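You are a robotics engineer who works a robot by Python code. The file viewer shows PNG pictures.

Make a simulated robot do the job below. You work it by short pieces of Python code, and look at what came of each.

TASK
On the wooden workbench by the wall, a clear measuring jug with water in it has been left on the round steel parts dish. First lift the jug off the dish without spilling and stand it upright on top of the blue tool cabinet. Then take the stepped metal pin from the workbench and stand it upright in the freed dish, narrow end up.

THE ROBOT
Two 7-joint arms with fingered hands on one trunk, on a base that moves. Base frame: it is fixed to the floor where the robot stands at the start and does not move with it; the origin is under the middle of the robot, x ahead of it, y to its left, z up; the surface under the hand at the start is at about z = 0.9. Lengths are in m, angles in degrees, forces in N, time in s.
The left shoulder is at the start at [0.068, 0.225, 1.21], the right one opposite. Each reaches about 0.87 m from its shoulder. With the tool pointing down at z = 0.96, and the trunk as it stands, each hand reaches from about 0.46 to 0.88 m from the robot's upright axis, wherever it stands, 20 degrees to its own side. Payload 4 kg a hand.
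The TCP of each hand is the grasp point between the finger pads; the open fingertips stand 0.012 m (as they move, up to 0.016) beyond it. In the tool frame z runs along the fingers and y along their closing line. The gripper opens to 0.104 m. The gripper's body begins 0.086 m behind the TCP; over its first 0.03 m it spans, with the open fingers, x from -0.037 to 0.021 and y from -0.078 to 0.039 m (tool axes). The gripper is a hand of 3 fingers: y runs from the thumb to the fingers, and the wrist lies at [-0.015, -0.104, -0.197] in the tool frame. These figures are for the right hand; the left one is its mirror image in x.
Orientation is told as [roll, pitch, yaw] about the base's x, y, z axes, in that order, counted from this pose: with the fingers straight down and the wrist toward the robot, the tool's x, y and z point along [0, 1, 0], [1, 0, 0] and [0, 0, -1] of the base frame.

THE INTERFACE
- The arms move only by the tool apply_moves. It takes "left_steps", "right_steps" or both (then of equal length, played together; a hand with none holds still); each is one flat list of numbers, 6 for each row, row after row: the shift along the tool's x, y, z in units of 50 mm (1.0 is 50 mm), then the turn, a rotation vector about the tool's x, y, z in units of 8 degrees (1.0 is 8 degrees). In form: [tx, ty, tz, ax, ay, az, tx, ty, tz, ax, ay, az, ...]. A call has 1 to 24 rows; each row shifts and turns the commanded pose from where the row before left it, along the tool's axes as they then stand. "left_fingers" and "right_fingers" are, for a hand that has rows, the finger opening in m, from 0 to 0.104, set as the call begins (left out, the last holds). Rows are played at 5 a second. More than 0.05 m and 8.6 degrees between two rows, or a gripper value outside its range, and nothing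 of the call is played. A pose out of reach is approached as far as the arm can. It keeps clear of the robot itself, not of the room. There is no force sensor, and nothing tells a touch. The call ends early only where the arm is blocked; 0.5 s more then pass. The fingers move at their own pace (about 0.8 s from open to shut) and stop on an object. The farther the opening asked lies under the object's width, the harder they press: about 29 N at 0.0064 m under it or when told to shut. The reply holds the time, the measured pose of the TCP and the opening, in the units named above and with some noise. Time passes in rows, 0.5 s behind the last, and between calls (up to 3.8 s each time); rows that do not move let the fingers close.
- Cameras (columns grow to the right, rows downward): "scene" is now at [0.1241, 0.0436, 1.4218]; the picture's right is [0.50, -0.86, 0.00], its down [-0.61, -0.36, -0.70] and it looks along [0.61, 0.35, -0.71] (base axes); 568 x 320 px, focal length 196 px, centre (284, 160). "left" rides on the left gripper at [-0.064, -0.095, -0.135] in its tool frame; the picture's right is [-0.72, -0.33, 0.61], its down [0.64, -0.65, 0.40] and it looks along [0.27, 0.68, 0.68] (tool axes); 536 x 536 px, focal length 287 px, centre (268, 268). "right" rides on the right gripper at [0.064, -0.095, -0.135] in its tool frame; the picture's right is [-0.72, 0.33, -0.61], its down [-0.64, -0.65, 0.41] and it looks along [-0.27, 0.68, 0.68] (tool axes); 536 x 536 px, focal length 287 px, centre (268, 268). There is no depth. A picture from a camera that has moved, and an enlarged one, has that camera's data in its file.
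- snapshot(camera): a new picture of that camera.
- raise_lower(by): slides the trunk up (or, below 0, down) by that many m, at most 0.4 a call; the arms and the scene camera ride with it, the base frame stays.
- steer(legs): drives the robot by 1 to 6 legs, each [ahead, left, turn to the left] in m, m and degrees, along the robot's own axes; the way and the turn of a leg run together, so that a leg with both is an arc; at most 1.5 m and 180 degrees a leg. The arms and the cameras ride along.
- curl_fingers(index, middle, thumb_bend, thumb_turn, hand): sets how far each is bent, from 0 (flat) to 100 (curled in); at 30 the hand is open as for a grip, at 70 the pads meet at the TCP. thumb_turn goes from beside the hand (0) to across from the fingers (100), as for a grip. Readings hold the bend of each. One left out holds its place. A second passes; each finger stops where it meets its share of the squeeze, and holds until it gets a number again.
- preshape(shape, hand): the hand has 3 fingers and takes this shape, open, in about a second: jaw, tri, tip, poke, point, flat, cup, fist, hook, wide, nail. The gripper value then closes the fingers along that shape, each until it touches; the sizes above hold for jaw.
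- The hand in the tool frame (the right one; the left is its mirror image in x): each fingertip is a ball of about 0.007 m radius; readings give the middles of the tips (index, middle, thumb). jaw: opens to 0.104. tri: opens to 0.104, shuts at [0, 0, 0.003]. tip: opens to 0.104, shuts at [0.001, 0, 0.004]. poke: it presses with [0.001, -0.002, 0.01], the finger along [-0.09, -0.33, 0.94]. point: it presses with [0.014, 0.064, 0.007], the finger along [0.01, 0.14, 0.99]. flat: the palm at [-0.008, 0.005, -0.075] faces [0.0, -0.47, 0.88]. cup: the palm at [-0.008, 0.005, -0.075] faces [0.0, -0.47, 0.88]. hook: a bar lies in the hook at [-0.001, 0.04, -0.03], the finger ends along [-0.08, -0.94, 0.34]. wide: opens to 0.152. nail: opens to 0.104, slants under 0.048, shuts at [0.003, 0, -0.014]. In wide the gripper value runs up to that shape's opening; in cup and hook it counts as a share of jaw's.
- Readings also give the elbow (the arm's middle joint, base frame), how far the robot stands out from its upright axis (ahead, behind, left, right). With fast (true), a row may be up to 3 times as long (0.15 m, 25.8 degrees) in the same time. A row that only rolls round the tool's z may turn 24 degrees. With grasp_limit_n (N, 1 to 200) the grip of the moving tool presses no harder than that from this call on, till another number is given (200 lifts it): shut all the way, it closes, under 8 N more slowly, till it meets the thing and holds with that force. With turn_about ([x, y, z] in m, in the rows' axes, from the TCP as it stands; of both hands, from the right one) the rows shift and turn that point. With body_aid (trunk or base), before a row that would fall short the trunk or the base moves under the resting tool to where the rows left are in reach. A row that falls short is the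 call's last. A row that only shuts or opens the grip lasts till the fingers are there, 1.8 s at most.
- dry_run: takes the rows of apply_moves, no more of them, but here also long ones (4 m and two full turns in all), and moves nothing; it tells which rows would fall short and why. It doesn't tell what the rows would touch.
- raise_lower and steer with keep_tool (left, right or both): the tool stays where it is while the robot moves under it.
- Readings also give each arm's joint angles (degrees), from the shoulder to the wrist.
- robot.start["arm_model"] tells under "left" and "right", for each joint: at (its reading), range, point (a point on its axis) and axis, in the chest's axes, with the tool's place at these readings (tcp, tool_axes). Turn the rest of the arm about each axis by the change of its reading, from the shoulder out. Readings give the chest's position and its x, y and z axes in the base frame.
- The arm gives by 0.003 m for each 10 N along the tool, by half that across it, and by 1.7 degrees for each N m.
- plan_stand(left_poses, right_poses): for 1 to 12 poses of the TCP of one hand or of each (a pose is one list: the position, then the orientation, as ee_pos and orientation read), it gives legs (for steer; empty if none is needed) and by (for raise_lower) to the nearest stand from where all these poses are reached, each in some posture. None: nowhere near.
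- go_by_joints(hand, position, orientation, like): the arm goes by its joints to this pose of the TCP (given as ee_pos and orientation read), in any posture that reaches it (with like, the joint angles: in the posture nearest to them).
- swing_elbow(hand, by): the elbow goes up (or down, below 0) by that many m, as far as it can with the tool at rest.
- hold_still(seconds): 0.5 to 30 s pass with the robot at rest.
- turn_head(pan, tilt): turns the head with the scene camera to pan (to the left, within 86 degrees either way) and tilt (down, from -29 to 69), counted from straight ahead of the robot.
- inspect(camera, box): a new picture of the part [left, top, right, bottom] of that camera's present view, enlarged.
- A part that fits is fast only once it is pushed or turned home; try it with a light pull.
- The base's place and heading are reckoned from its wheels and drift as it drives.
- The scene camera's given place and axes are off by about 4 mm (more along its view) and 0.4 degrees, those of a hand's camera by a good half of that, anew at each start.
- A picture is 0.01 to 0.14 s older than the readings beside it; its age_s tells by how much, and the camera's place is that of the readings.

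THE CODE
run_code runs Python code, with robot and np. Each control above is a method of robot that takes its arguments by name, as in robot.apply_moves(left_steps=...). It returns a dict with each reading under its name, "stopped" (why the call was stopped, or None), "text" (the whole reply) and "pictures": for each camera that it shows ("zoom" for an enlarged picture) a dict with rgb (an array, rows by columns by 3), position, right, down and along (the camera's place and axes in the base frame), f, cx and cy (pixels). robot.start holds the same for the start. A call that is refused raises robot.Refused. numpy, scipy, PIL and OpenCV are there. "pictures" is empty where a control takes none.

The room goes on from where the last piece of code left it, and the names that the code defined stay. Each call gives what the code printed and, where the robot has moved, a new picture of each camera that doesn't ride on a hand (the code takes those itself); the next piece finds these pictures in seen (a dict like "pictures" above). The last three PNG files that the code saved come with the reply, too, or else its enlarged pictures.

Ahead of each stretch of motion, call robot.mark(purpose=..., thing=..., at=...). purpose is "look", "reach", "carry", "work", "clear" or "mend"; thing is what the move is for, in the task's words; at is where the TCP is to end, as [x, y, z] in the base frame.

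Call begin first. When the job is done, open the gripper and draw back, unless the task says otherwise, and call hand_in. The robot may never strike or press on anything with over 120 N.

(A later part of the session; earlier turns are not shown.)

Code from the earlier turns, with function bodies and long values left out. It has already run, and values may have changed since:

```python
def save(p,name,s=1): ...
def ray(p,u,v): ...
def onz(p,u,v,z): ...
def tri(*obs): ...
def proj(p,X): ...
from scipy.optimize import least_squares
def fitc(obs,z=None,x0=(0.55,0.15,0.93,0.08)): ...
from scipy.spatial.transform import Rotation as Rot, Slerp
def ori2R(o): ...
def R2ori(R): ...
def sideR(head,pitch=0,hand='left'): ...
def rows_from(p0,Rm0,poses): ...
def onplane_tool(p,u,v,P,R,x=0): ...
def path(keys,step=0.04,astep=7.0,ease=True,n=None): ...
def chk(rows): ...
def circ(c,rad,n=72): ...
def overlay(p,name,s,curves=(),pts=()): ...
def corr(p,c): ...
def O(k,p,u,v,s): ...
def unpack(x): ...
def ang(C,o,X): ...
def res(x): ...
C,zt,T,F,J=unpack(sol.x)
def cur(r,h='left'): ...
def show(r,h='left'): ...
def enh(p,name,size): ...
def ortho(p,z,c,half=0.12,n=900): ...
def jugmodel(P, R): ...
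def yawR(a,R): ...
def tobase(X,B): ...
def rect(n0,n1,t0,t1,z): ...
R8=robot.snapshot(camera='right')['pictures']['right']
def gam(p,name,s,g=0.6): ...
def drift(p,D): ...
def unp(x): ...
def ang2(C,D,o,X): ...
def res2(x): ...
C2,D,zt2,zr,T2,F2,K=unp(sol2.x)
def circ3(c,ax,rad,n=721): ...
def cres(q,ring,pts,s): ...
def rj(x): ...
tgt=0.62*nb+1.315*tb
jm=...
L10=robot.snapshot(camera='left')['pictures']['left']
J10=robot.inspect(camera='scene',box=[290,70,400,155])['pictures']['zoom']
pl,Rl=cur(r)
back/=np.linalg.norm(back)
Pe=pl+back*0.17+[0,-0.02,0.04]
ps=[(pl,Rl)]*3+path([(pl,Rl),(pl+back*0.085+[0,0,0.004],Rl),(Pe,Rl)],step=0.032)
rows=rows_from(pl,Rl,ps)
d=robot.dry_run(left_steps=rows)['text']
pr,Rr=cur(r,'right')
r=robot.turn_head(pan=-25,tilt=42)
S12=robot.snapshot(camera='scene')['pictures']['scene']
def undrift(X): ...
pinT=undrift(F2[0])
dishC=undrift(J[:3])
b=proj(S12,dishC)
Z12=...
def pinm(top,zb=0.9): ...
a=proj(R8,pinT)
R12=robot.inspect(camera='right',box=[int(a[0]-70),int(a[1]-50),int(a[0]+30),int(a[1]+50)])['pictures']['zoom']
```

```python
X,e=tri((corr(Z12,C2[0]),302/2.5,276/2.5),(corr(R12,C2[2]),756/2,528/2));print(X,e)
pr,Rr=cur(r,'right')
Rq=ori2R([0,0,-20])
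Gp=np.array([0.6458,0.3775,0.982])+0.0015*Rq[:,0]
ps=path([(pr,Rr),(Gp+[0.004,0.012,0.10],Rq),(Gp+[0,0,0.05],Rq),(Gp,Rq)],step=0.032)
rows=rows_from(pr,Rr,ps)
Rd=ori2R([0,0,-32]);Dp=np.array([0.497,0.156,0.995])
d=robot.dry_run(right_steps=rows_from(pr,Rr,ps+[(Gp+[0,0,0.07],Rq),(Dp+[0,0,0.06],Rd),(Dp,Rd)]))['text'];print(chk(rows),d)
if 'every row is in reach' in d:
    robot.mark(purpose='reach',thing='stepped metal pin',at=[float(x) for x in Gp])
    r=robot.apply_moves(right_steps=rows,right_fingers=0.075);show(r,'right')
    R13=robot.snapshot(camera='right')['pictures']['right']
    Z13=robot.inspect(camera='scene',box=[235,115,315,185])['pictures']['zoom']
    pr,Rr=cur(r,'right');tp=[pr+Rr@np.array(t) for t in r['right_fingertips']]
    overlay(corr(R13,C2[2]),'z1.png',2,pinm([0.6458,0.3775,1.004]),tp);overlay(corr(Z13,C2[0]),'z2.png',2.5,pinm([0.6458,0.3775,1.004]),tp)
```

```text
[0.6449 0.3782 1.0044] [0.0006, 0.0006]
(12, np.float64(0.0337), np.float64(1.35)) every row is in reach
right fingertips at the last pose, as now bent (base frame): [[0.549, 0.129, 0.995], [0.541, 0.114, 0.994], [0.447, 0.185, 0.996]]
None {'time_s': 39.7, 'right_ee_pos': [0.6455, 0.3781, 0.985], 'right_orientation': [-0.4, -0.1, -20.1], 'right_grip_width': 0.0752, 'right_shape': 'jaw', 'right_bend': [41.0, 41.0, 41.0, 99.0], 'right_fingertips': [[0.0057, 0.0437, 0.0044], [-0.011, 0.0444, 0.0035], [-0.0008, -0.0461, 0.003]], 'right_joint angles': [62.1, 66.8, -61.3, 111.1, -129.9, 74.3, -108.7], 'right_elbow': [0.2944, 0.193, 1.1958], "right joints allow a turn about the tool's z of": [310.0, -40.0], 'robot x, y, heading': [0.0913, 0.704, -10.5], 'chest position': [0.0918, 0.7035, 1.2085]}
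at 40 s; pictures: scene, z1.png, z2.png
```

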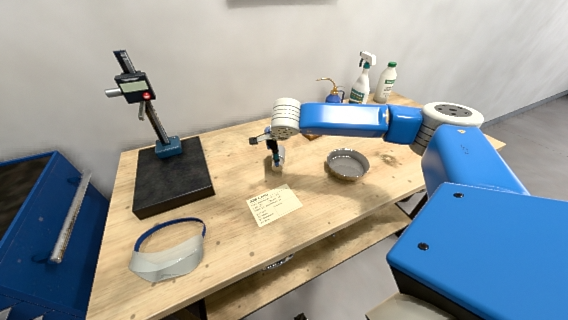

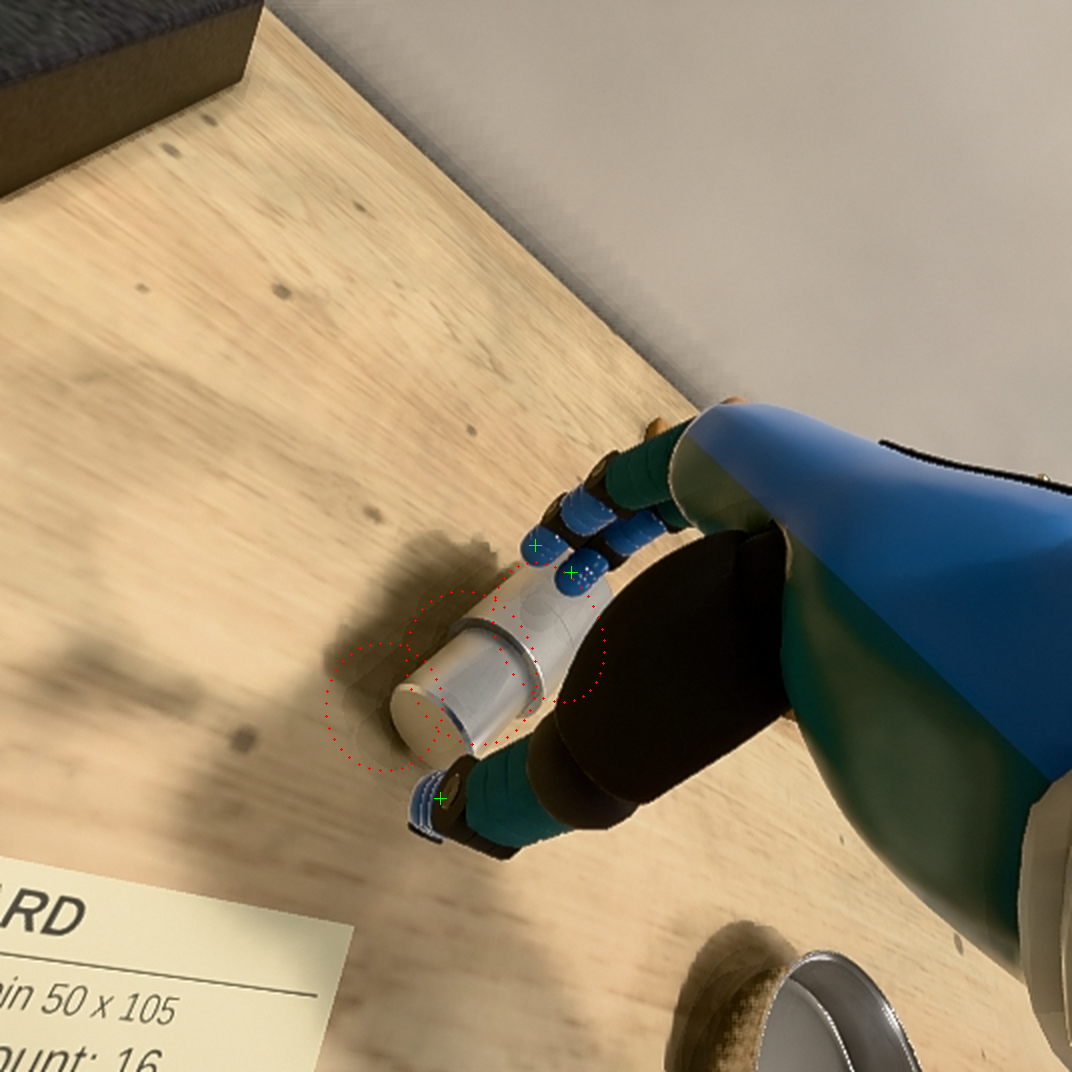

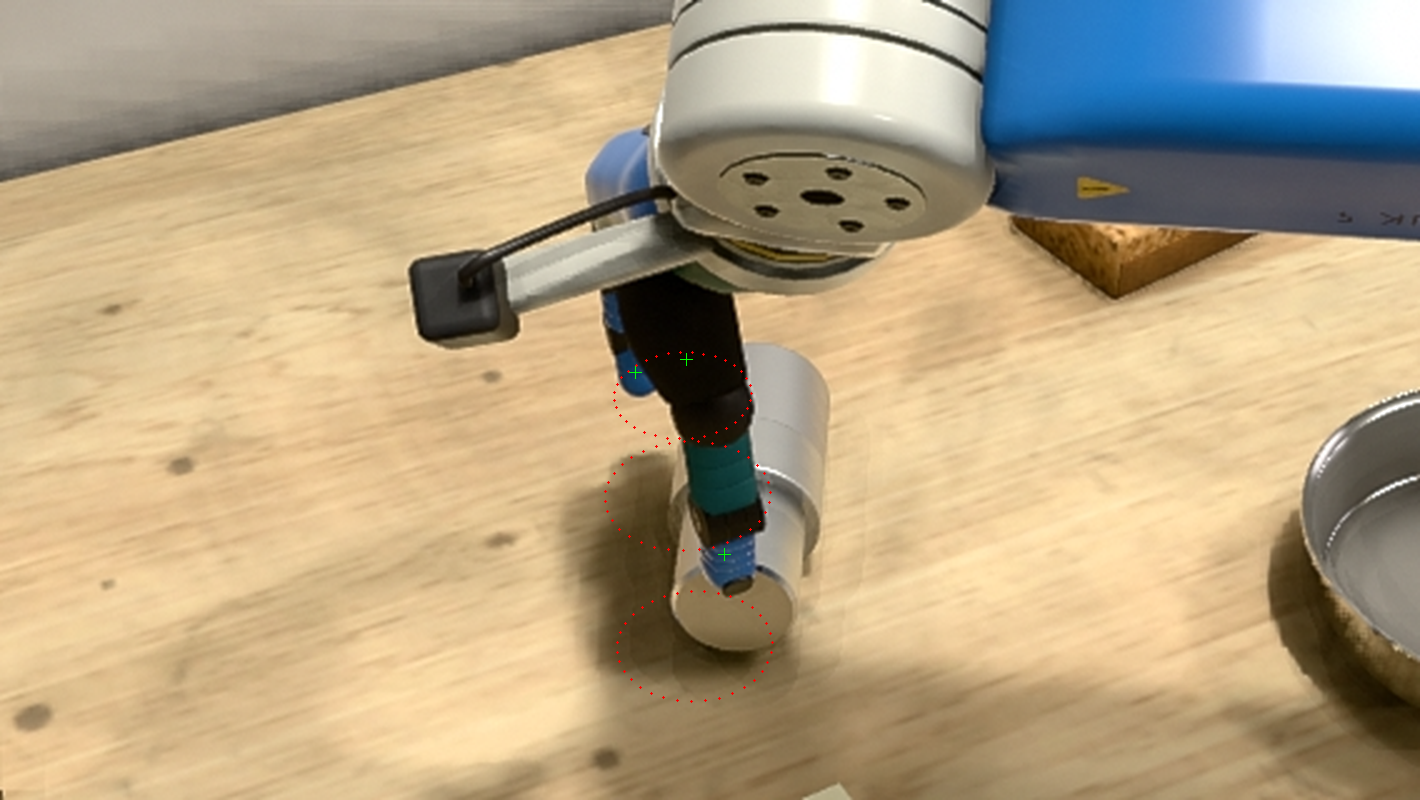

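```python
print(r['text'])
s=robot.snapshot(camera='right');R14=s['pictures']['right'];print({k:v for k,v in s.items() if k not in('pictures',)}.get('text'))
Z14=robot.inspect(camera='scene',box=[235,115,315,185])['pictures']['zoom']
R14z=robot.inspect(camera='right',box=[160,240,340,420])['pictures']['zoom']
save(R14,'z1.png',2);save(Z14,'z2.png',2.5);save(R14z,'z3.png',2)
print(np.round([p for p,_ in ps],3))
```

```text
time_s: 39.7
left_ee_pos: [0.6782, 1.254, 1.09]
left_orientation: [-85.5, 0.2, 60.5]
left_grip_width: 0.1521
left_shape: wide
left_bend: [14.0, 16.0, 0.0, 100.0]
left_fingertips: [[-0.0064, 0.0821, -0.0138], [0.0114, 0.0831, -0.0135], [0.0, -0.0843, -0.015]]
left_joint angles: [-12.2, 35.8, 48.4, 102.5, 67.4, -35.1, 60.8]
left_elbow: [0.1921, 1.1233, 0.9651]
right_ee_pos: [0.6455, 0.3781, 0.985]
right_orientation: [-0.4, -0.1, -20.1]
right_grip_width: 0.0752
right_shape: jaw
right_bend: [41.0, 41.0, 41.0, 99.0]
right_fingertips: [[0.0057, 0.0437, 0.0044], [-0.011, 0.0444, 0.0035], [-0.0008, -0.0461, 0.003]]
right_joint angles: [62.1, 66.8, -61.3, 111.1, -129.9, 74.3, -108.7]
right_elbow: [0.2944, 0.193, 1.1958]
right joints allow a turn about the tool's z of: [310.0, -40.0]
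trunk travel left (down, up): [-0.625, 0.315]
robot x, y, heading: [0.0913, 0.704, -10.5]
stands out: [0.677, 0.309, 0.753, 0.532]
chest position: [0.0918, 0.7035, 1.2085]
chest axes: [[0.9829, -0.184, -0.0018], [0.184, 0.9829, -0.0008], [0.0019, 0.0004, 1.0]]
head pan, tilt: [-25.1, 42.0]
taken
[[0.698 0.522 1.222]
 [0.69  0.5   1.21 ]
 [0.68  0.474 1.192]
 [0.671 0.45  1.171]
 [0.664 0.43  1.149]
 [0.658 0.413 1.126]
 [0.653 0.399 1.101]
 [0.65  0.389 1.076]
 [0.647 0.38  1.046]
 [0.646 0.379 1.016]
 [0.646 0.379 0.993]
 [0.646 0.379 0.982]]
at 40 s; pictures: z1.png, z2.png, z3.png
```

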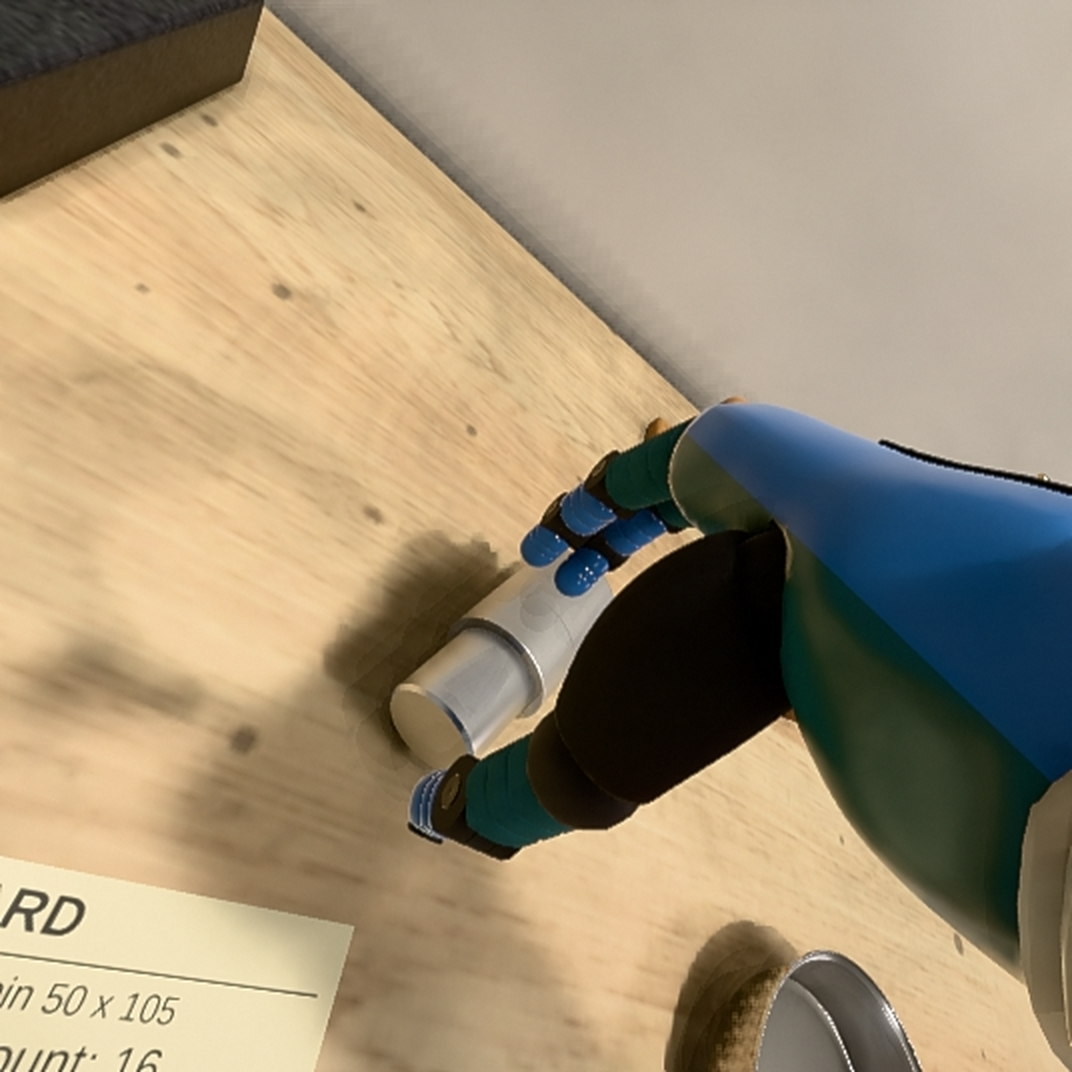

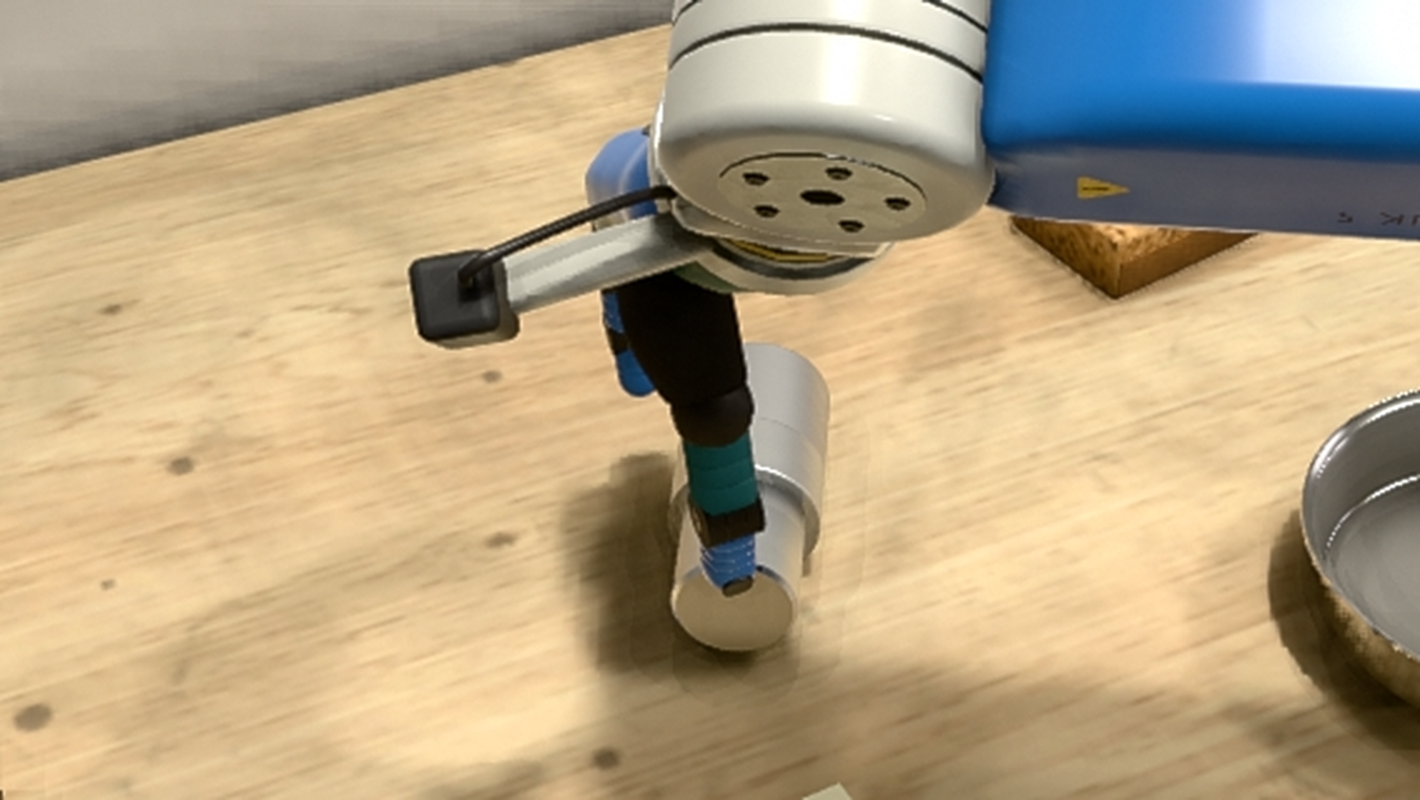

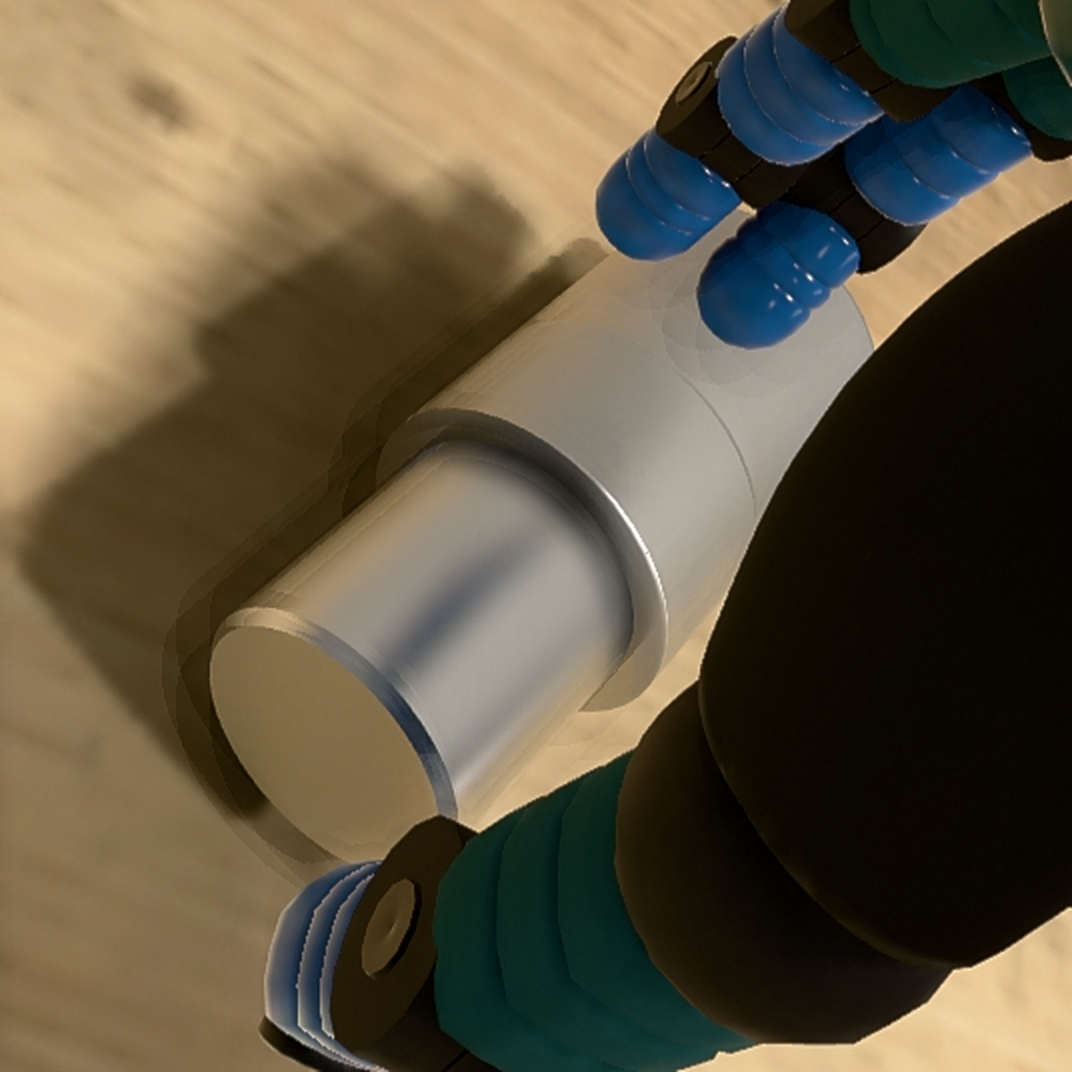

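```python
qr=corr(R14z,C2[2]);qs=corr(Z14,C2[0])
nR=[(211,660),(222,622),(260,607),(320,625),(390,675),(440,750),(457,810),(250,778),(218,710)]
nS=[(671,600),(688,635),(745,652),(785,636),(798,605),(782,573)]
sR=[(420,408),(470,410),(550,445),(615,500),(655,570),(667,630),(650,685),(600,709),(378,470)]
sS=[(765,468),(800,485),(819,520),(812,555)]
wR=[(850,295),(874,348)];wS=[(750,344),(790,348),(820,375),(830,410)]
def pinrings(x,n=721):
    ax=np.array([np.cos(x[3])*np.cos(x[4]),np.sin(x[3])*np.cos(x[4]),np.sin(x[4])])  # narrow end -> wide end
    return circ3(x[:3]+ax*0.001,ax,0.02,n),circ3(x[:3]+ax*x[5],ax,0.025,n),circ3(x[:3]+ax*0.104,ax,0.025,n),ax
def rp(x):
    a,b,c,ax=pinrings(x)
    return np.array(cres(qr,a,nR,2)+cres(qs,a,nS,2.5)+cres(qr,b,sR,2)+cres(qs,b,sS,2.5)+cres(qr,c,wR,2)+cres(qs,c,wS,2.5))/0.003
sp=least_squares(rp,[0.62,0.37,0.925,np.radians(-35),0,0.04],x_scale=[.003,.003,.003,.03,.03,.003]);print(sp.x.round(4),np.degrees(sp.x[3:5]),np.std(sp.fun))
a,b,c,axp=pinrings(sp.x,50);print('wide end',sp.x[:3]+axp*0.105)
overlay(qr,'z1.png',2,[a,b,c]);overlay(qs,'z2.png',2.5,[a,b,c])
```

```text
[ 0.6321  0.3709  0.9258 -0.6823 -0.0175  0.0397] [-39.09425709  -1.00274601] 0.41280811710186427
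wide end [0.71359257 0.30464798 0.92392431]
at 40 s; pictures: z1.png, z2.png
```

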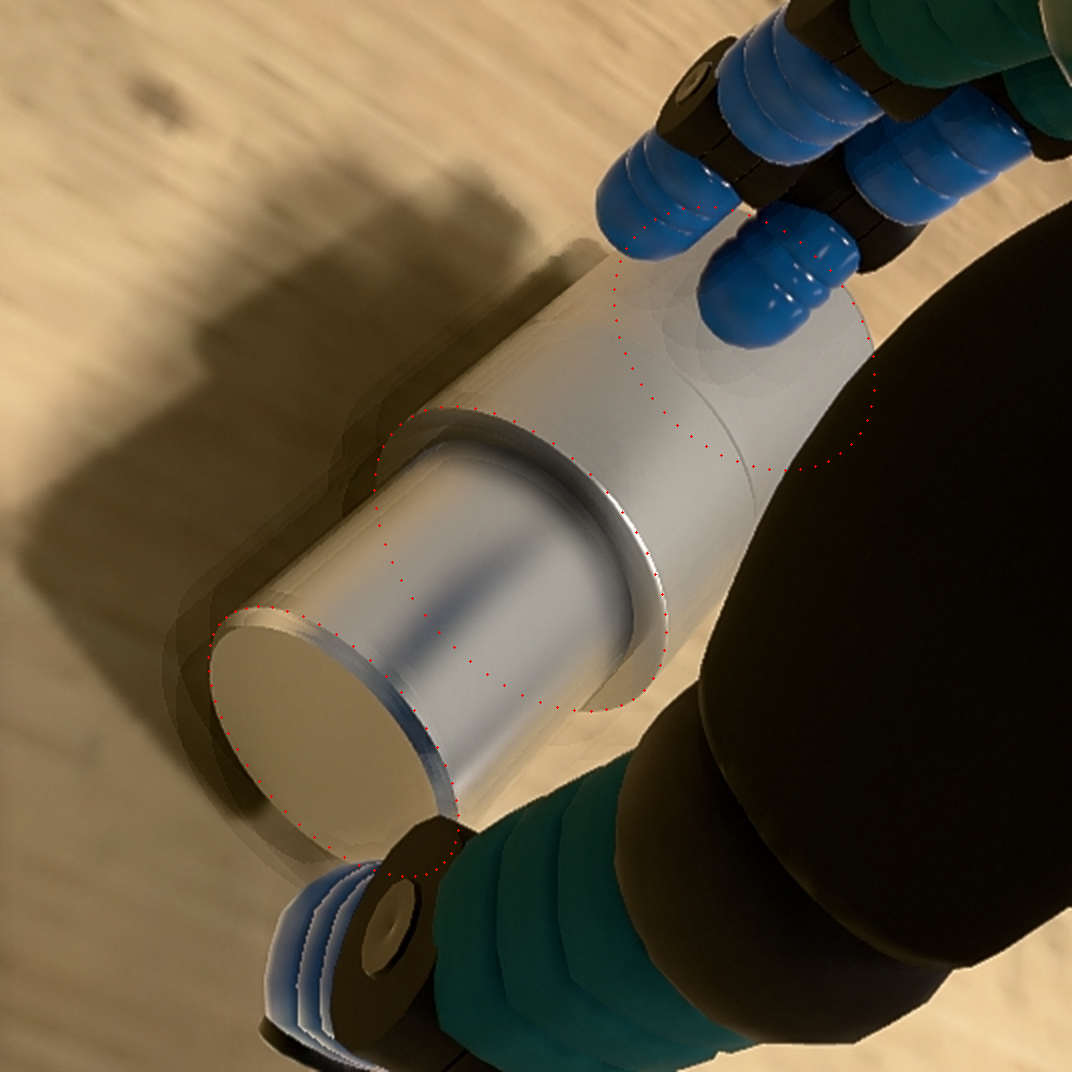

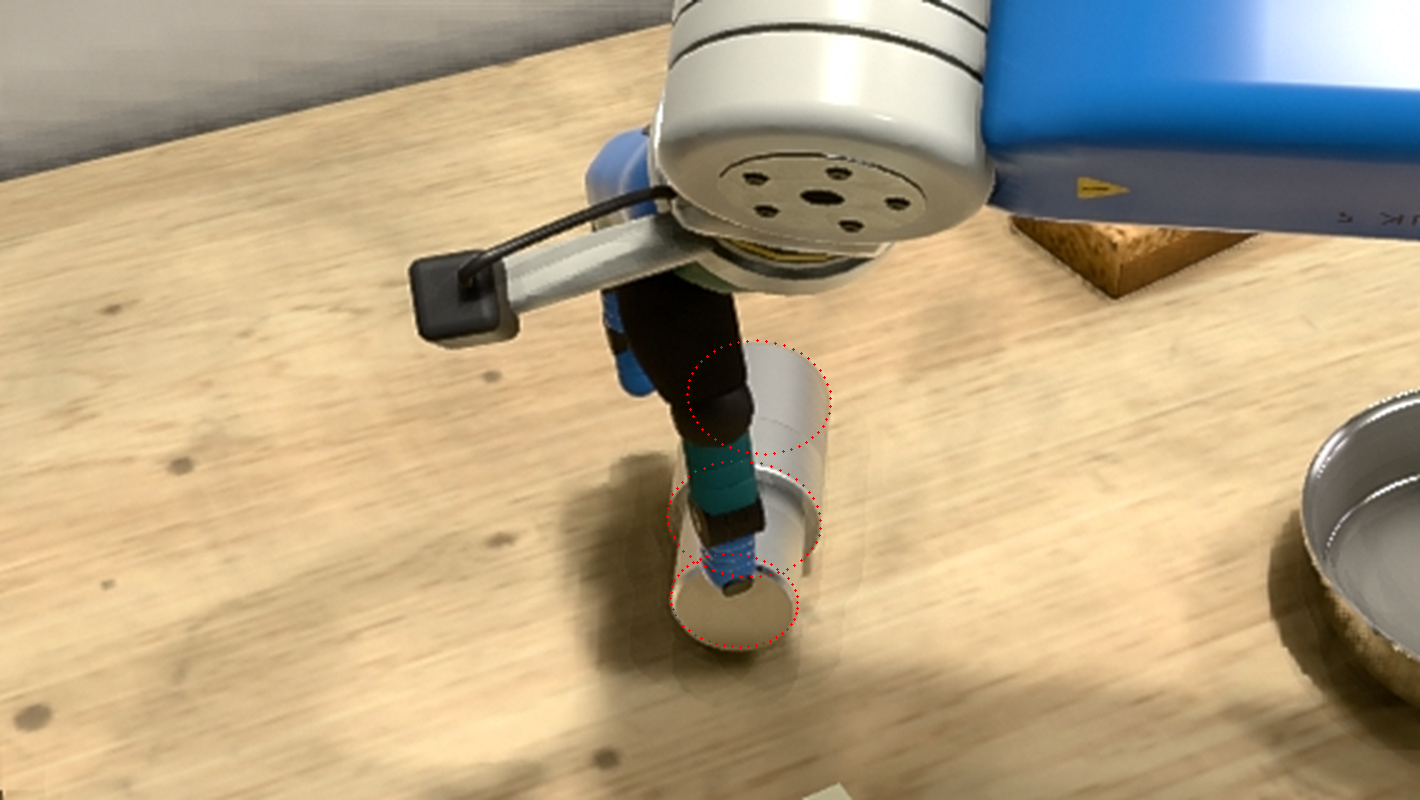

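```python
pr,Rr=cur(r,'right')
hd=sp.x[3];av=np.array([np.cos(hd),np.sin(hd),0]);up=np.array([0,0,1.])
N0=np.array([sp.x[0],sp.x[1],0.925]);COM=N0+av*0.0577
lf=np.cross(up,av)
def graspR(phi,side):
    f=np.radians(phi);z=-np.cos(f)*up+np.sin(f)*av;y=lf*side
    return np.stack([np.cross(y,z),y,z],1)
stand=Rot.from_rotvec(lf*np.pi/2).as_matrix();print(stand@av)
for side in (1,-1):
  for phi in (35,45):
    Rg2=graspR(phi,side)
    ps=[(COM-0.03*av+0.06*up,Rg2),(COM,Rg2),(COM+0.08*up,Rg2)]
    t=robot.dry_run(right_steps=rows_from(pr,Rr,ps))['text'].split('\n')[0]
    print(side,phi,R2ori(Rg2).round(0),t)
    if 'every' in t:
      for dy in (-120,-90,-60,-30,0,30,60,90):
        Re=yawR(dy,stand@Rg2)
        t=robot.dry_run(right_steps=rows_from(pr,Rr,ps+[(np.array([0.497,0.156,1.03]),Re),(np.array([0.497,0.156,0.96]),Re)]))['text'].split('\n')[0]
        print('    ',dy,round(np.degrees(Rot.from_matrix(Re@Rg2.T).magnitude())),t[:170])
```

```text
[ 2.49966598e-17 -7.89258478e-17 -1.00000000e+00]
1 35 [-35.   0.  51.] every row is in reach
     -120 139 every row is in reach
     -90 120 every row is in reach
     -60 104 right hand would fall short: row 4 (row 4: joint 3, 5 at its end (1 is at the shoulder); short by 0.198 m and 80.0 degrees; another posture of the arm reaches the last po
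     -30 94 right hand would fall short: row 4, 5 (row 4: joint 3 at its end (1 is at the shoulder); short by 0.235 m and 86.0 degrees; another posture of the arm reaches the last po
     0 90 right hand would fall short: row 4, 5 (row 4: joint 3 at its end (1 is at the shoulder); short by 0.239 m and 85.0 degrees; no clear posture reaches the last pose from he
     30 94 right hand would fall short: row 4, 5 (row 4: joint 3, 7 at its end (1 is at the shoulder); short by 0.241 m and 89.0 degrees; no clear posture reaches the last pose from
     60 104 right hand would fall short: row 4, 5 (row 4: joint 3, 7 at its end (1 is at the shoulder); short by 0.243 m and 100.0 degrees; no clear posture reaches the last pose fro
     90 120 right hand would fall short: row 4, 5 (row 4: joint 3, 7 at its end (1 is at the shoulder); short by 0.244 m and 115.0 degrees; another posture of the arm reaches the las
1 45 [-45.   0.  51.] every row is in reach
     -120 139 every row is in reach
     -90 120 right hand would fall short: row 5 (row 5: joint 3, 7 at its end (1 is at the shoulder); short by 0.056 m and 0.0 degrees; another posture of the arm reaches the last pos
     -60 104 right hand would fall short: row 4, 5 (row 4: joint 3, 7 at its end (1 is at the shoulder); short by 0.17 m and 70.0 degrees; another posture of the arm reaches the last 
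     -30 94 right hand would fall short: row 4, 5 (row 4: joint 3, 7 at its end (1 is at the shoulder); short by 0.203 m and 75.0 degrees; another posture of the arm reaches the last
     0 90 right hand would fall short: row 4, 5 (row 4: joint 3, 7 at its end (1 is at the shoulder); short by 0.215 m and 76.0 degrees; no clear posture reaches the last pose from
     30 94 right hand would fall short: row 4, 5 (row 4: joint 3 at its end (1 is at the shoulder); short by 0.216 m and 82.0 degrees; no clear posture reaches the last pose from he
     60 104 right hand would fall short: row 4, 5 (row 4: joint 3, 7 at its end (1 is at the shoulder); short by 0.225 m and 92.0 degrees; no clear posture reaches the last pose from
     90 120 right hand would fall short: row 4, 5 (row 4: joint 3, 7 at its end (1 is at the shoulder); short by 0.227 m and 107.0 degrees; another posture of the arm reaches the las
-1 35 [  35.    0. -129.] every row is in reach
     -120 139 every row is in reach
     -90 120 every row is in reach
     -60 104 right hand would fall short: row 4, 5 (row 4: joint 3, 6 at its end (1 is at the shoulder); short by 0.043 m and 18.0 degrees; no clear posture reaches the last pose from
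     -30 94 right hand would fall short: row 4, 5 (row 4: joint 3, 6 at its end (1 is at the shoulder); short by 0.052 m and 19.0 degrees; no clear posture reaches the last pose from
     0 90 right hand would fall short: row 4, 5 (row 4: joint 3, 6 at its end (1 is at the shoulder); short by 0.028 m and 10.0 degrees; no clear posture reaches the last pose from
     30 94 every row is in reach
     60 104 every row is in reach
     90 120 every row is in reach
-1 45 [  45.    0. -129.] every row is in reach
     -120 139 every row is in reach
     -90 120 every row is in reach
     -60 104 right hand would fall short: row 4, 5 (row 4: joint 3, 6 at its end (1 is at the shoulder); short by 0.024 m and 10.0 degrees; no clear posture reaches the last pose from
     -30 94 right hand would fall short: row 4, 5 (row 4: joint 3, 6 at its end (1 is at the shoulder); short by 0.024 m and 9.0 degrees; no clear posture reaches the last pose from 
     0 90 every row is in reach
     30 94 every row is in reach
     60 104 every row is in reach
     90 120 every row is in reach
at 40 s; pictures: scene
```

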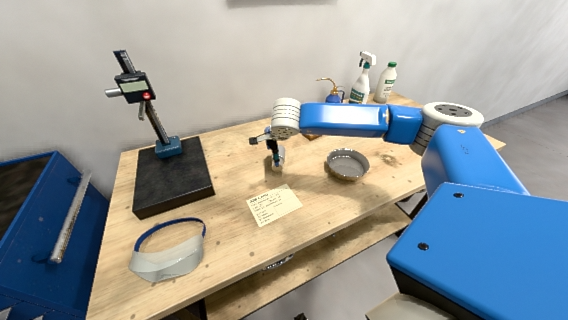

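```python
Rg2=graspR(40,1)
Gq=N0+av*0.056-0.0015*up
preq=Gq-0.025*av+0.06*up
ps=path([(pr,Rr),((pr+preq)/2+0.012*up,Slerp([0,1],Rot.from_matrix([Rr,Rg2]))(0.5).as_matrix()),(preq,Rg2)],astep=7.3)
rows=rows_from(pr,Rr,ps)
for dy in (-95,-105,-115,-125):
    Re=yawR(dy,stand@Rg2)
    rest=[(Gq,Rg2),(Gq+0.06*up,Rg2),(np.array([0.52,0.19,1.05]),Re),(np.array([0.497,0.156,1.01]),Re),(np.array([0.497,0.156,0.96]),Re),(np.array([0.497,0.156,0.97])-0.1*Re[:,2],Re)]
    d=robot.dry_run(right_steps=rows_from(pr,Rr,ps+rest))['text'];print(dy,chk(rows),d.split('\n')[0])
d=robot.dry_run(right_steps=rows)['text']
if 'every row is in reach' in d:
    robot.mark(purpose='mend',thing='stepped metal pin',at=[float(x) for x in Gq])
    r=robot.apply_moves(right_steps=rows,right_fingers=0.09);show(r,'right')
    R15=robot.snapshot(camera='right')['pictures']['right']
    Z15=robot.inspect(camera='scene',box=[235,115,335,195])['pictures']['zoom']
    pr,Rr=cur(r,'right');tp=[pr+Rr@np.array(t) for t in r['right_fingertips']]
    overlay(corr(R15,C2[2]),'z1.png',2,[a,b,c],tp);overlay(corr(Z15,C2[0]),'z2.png',2.5,[a,b,c],tp)
```

```text
-95 (13, np.float64(0.0041), np.float64(7.14)) every row is in reach
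-105 (13, np.float64(0.0041), np.float64(7.14)) every row is in reach
-115 (13, np.float64(0.0041), np.float64(7.14)) every row is in reach
-125 (13, np.float64(0.0041), np.float64(7.14)) every row is in reach
None {'time_s': 42.7, 'right_ee_pos': [0.6574, 0.3504, 0.9833], 'right_orientation': [-39.8, 0.0, 51.0], 'right_grip_width': 0.0908, 'right_shape': 'jaw', 'right_bend': [35.0, 35.0, 35.0, 98.0], 'right_fingertips': [[0.0066, 0.0515, 0.0036], [-0.0105, 0.0519, 0.0044], [0.0005, -0.0529, 0.0036]], 'right_joint angles': [70.8, 79.9, -83.2, 115.5, -139.1, 31.5, -172.1], 'right_elbow': [0.2489, 0.1706, 1.2509], "right joints allow a turn about the tool's z of": [20.0, 0.0], 'robot x, y, heading': [0.0913, 0.704, -10.5], 'chest position': [0.092, 0.7036, 1.208]}
at 43 s; pictures: scene, z1.png, z2.png
```

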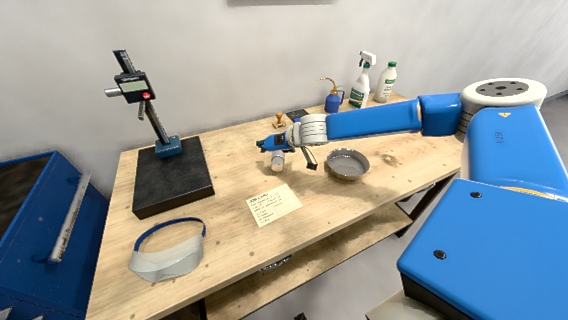

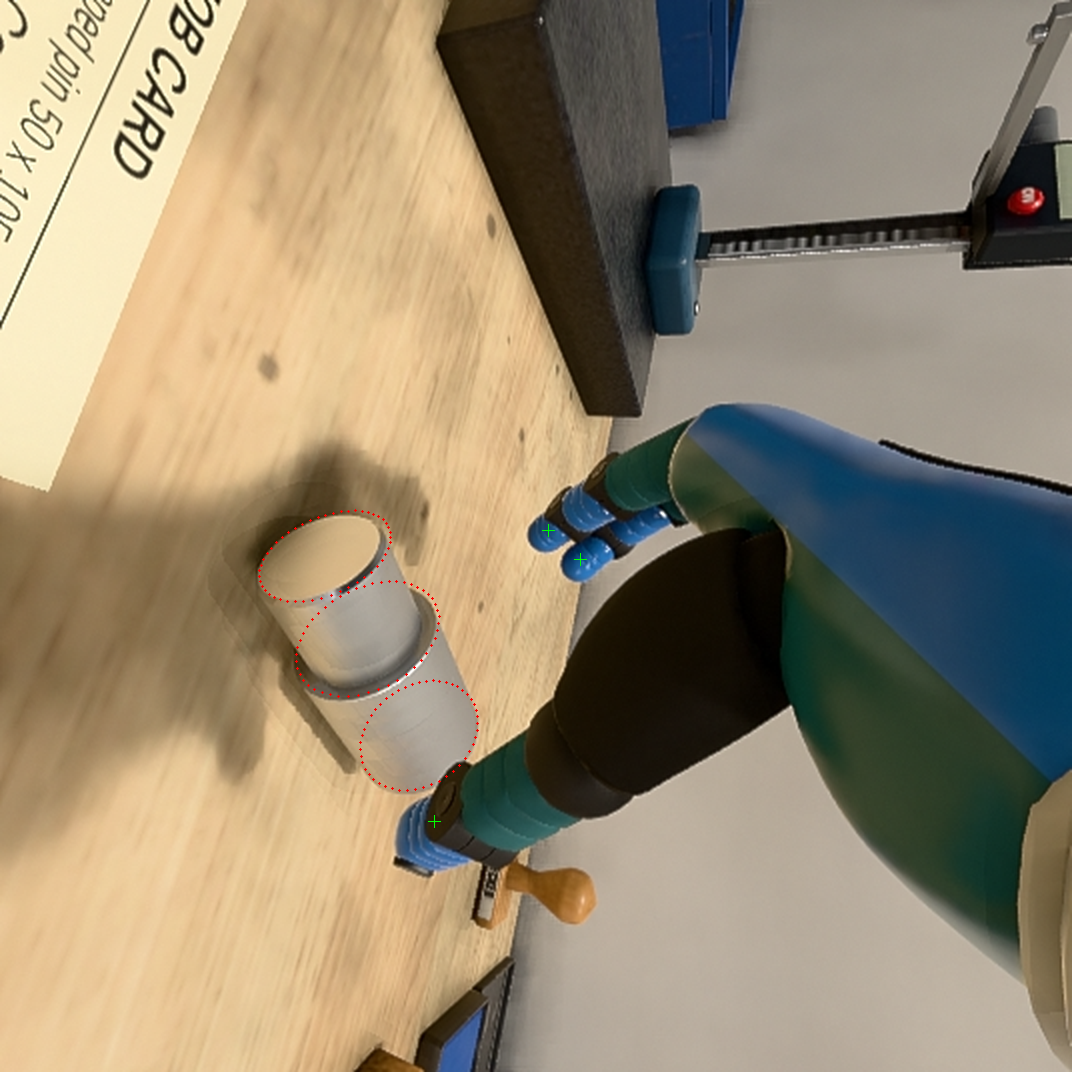

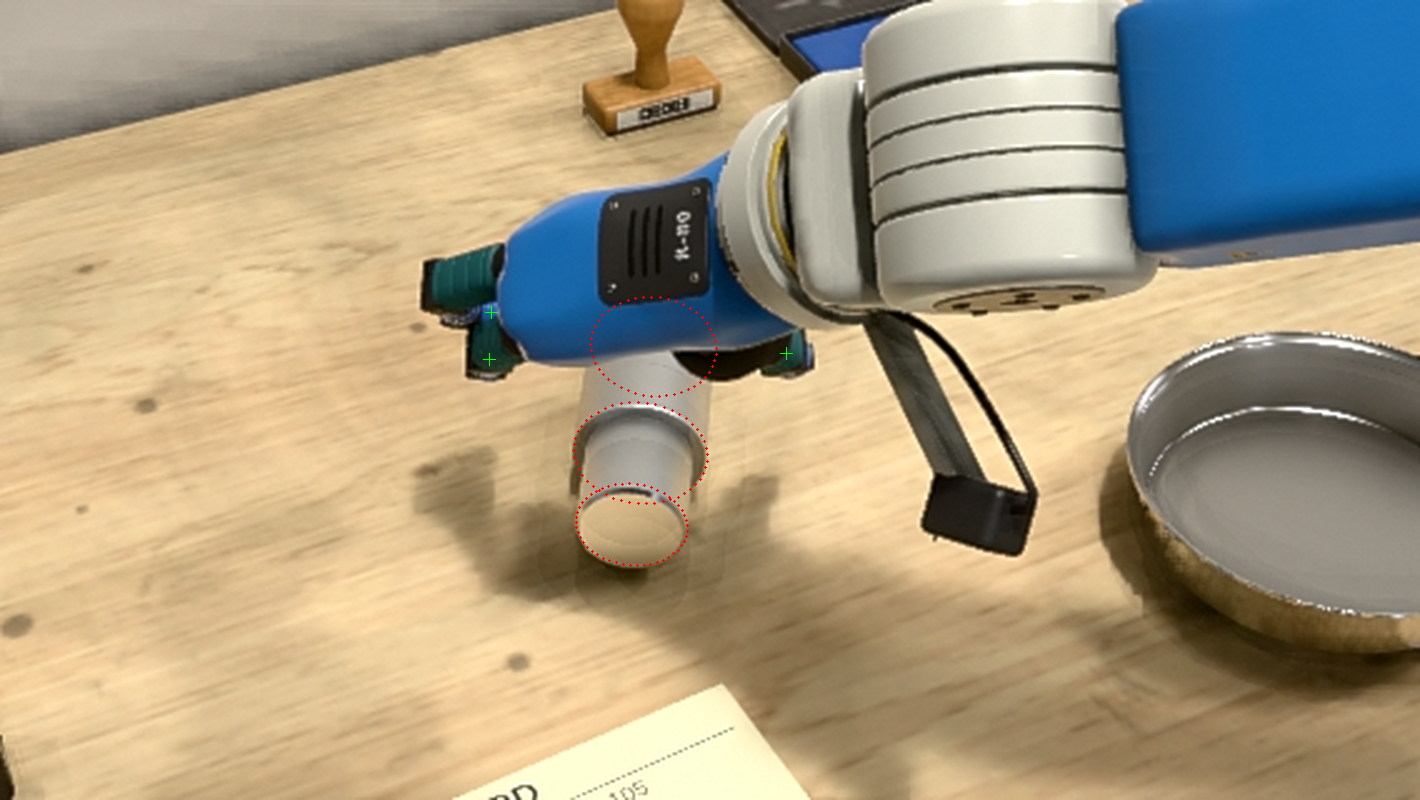

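```python
pr,Rr=cur(r,'right')
ps=path([(pr,Rr),(Gq,Rg2)],step=0.016)
rows=rows_from(pr,Rr,ps);d=robot.dry_run(right_steps=rows)['text'];print(chk(rows),d)
if 'every row is in reach' in d:
    r=robot.apply_moves(right_steps=rows);show(r,'right');print(Gq)
    R16=robot.snapshot(camera='right')['pictures']['right']
    Z16=robot.inspect(camera='scene',box=[235,125,335,205])['pictures']['zoom']
    pr,Rr=cur(r,'right');tp=[pr+Rr@np.array(t) for t in r['right_fingertips']]
    overlay(corr(R16,C2[2]),'z1.png',2,[a,b,c],tp);overlay(corr(Z16,C2[0]),'z2.png',2.5,[a,b,c],tp)
```

```text
(7, np.float64(0.0124), np.float64(0.04)) every row is in reach
right fingertips at the last pose, as now bent (base frame): [[0.706, 0.378, 0.916], [0.716, 0.37, 0.927], [0.643, 0.294, 0.92]]
None {'time_s': 44.6, 'right_ee_pos': [0.6731, 0.3356, 0.9241], 'right_orientation': [-39.7, 0.0, 50.9], 'right_grip_width': 0.0908, 'right_shape': 'jaw', 'right_bend': [35.0, 35.0, 35.0, 98.0], 'right_fingertips': [[0.0066, 0.0515, 0.0036], [-0.0105, 0.0519, 0.0044], [0.0005, -0.0529, 0.0036]], 'right_joint angles': [65.2, 74.5, -84.6, 107.2, -147.6, 26.3, -168.5], 'right_elbow': [0.2682, 0.1738, 1.2169], "right joints allow a turn about the tool's z of": [10.0, -10.0], 'robot x, y, heading': [0.0913, 0.704, -10.5], 'chest position': [0.0917, 0.7032, 1.2083]}
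[0.67557568 0.33553714 0.9235    ]
at 45 s; pictures: scene, z1.png, z2.png
```

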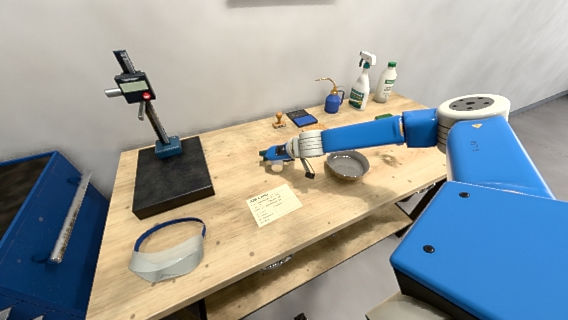

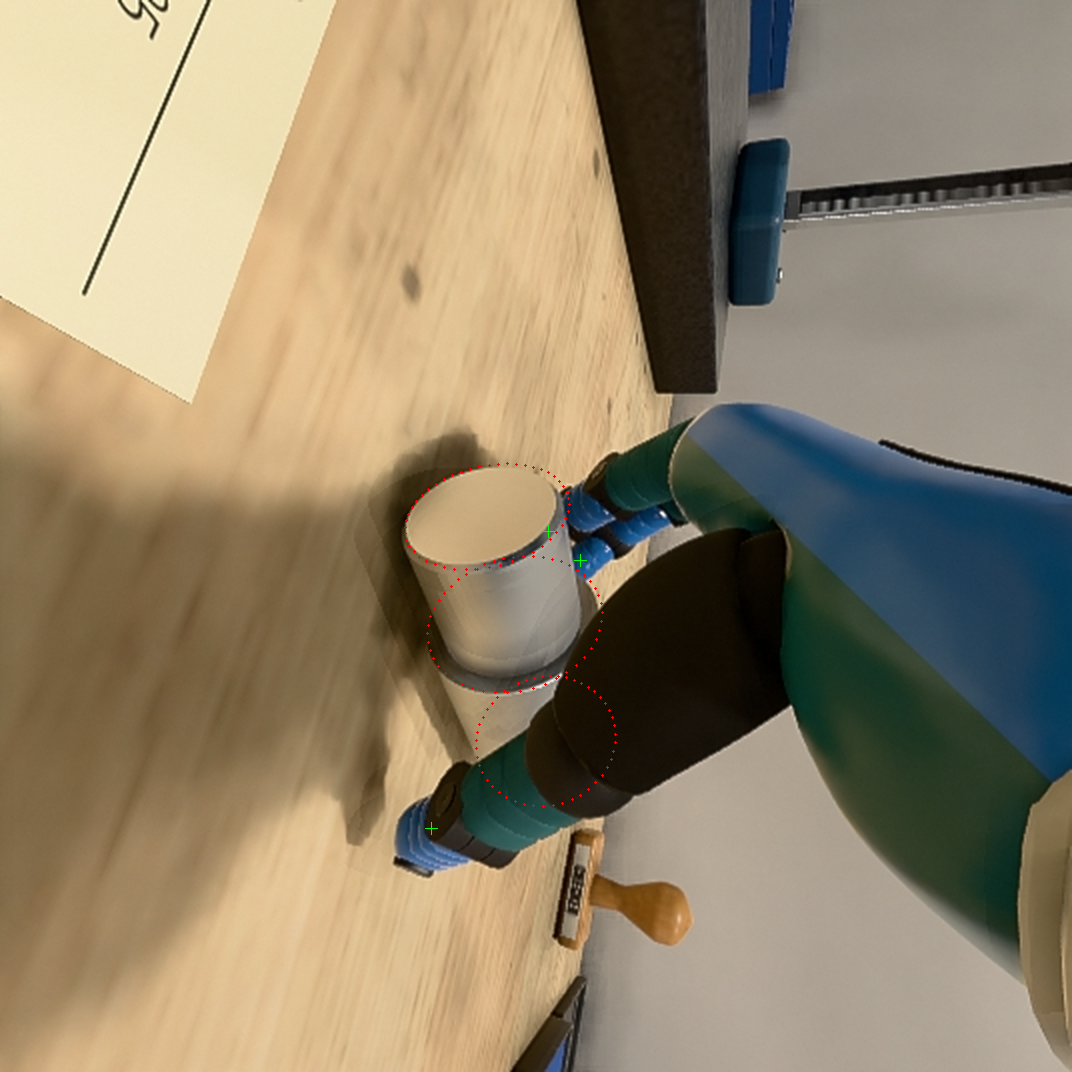

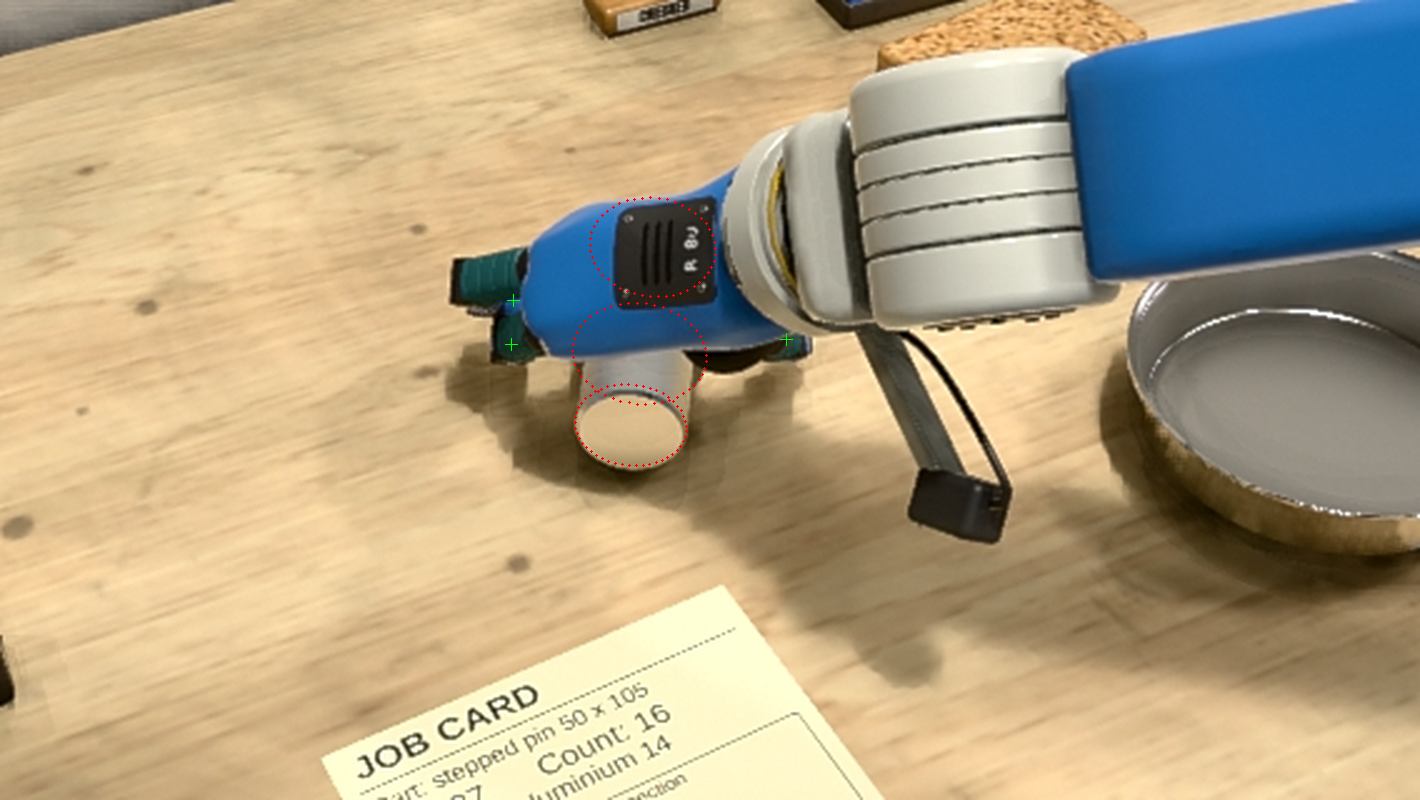

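```python
r=robot.apply_moves(right_steps=[0]*6,right_fingers=0.0,grasp_limit_n=200);show(r,'right')
pr,Rr=cur(r,'right');Pq,Rqq=pr.copy(),Rr.copy()
if 0.04<r['right_grip_width']<0.06:
    robot.mark(purpose='carry',thing='stepped metal pin',at=[0.497,0.156,0.963])
    ps=[(pr+up*dz-av*dz*0.2,Rr) for dz in (0,0.004,0.012,0.022,0.03)]
    r=robot.apply_moves(right_steps=rows_from(pr,Rr,ps));show(r,'right')
R17=robot.snapshot(camera='right')['pictures']['right']
Z17=robot.inspect(camera='scene',box=[235,125,335,205])['pictures']['zoom']
pr,Rr=cur(r,'right')
def carried(P,R): return [(X-Pq)@Rqq@R.T+P for X in (a,b,c)]
overlay(corr(R17,C2[2]),'z1.png',2,carried(pr,Rr));overlay(corr(Z17,C2[0]),'z2.png',2.5,carried(pr,Rr))
```

```text
None {'time_s': 47.7, 'right_ee_pos': [0.673, 0.3354, 0.9236], 'right_orientation': [-39.7, 0.0, 50.9], 'right_grip_width': 0.0383, 'right_shape': 'jaw', 'right_bend': [54.0, 53.0, 55.0, 100.0], 'right_fingertips': [[0.0057, 0.0283, 0.0043], [-0.0113, 0.0302, 0.005], [-0.0003, -0.029, 0.0026]], 'right_joint angles': [65.1, 74.5, -84.5, 107.2, -147.7, 26.3, -168.5], 'right_elbow': [0.2648, 0.1733, 1.2169], "right joints allow a turn about the tool's z of": [10.0, -10.0], 'robot x, y, heading': [0.0913, 0.704, -10.5], 'chest position': [0.0919, 0.7032, 1.2083]}
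at 48 s; pictures: scene, z1.png, z2.png
```

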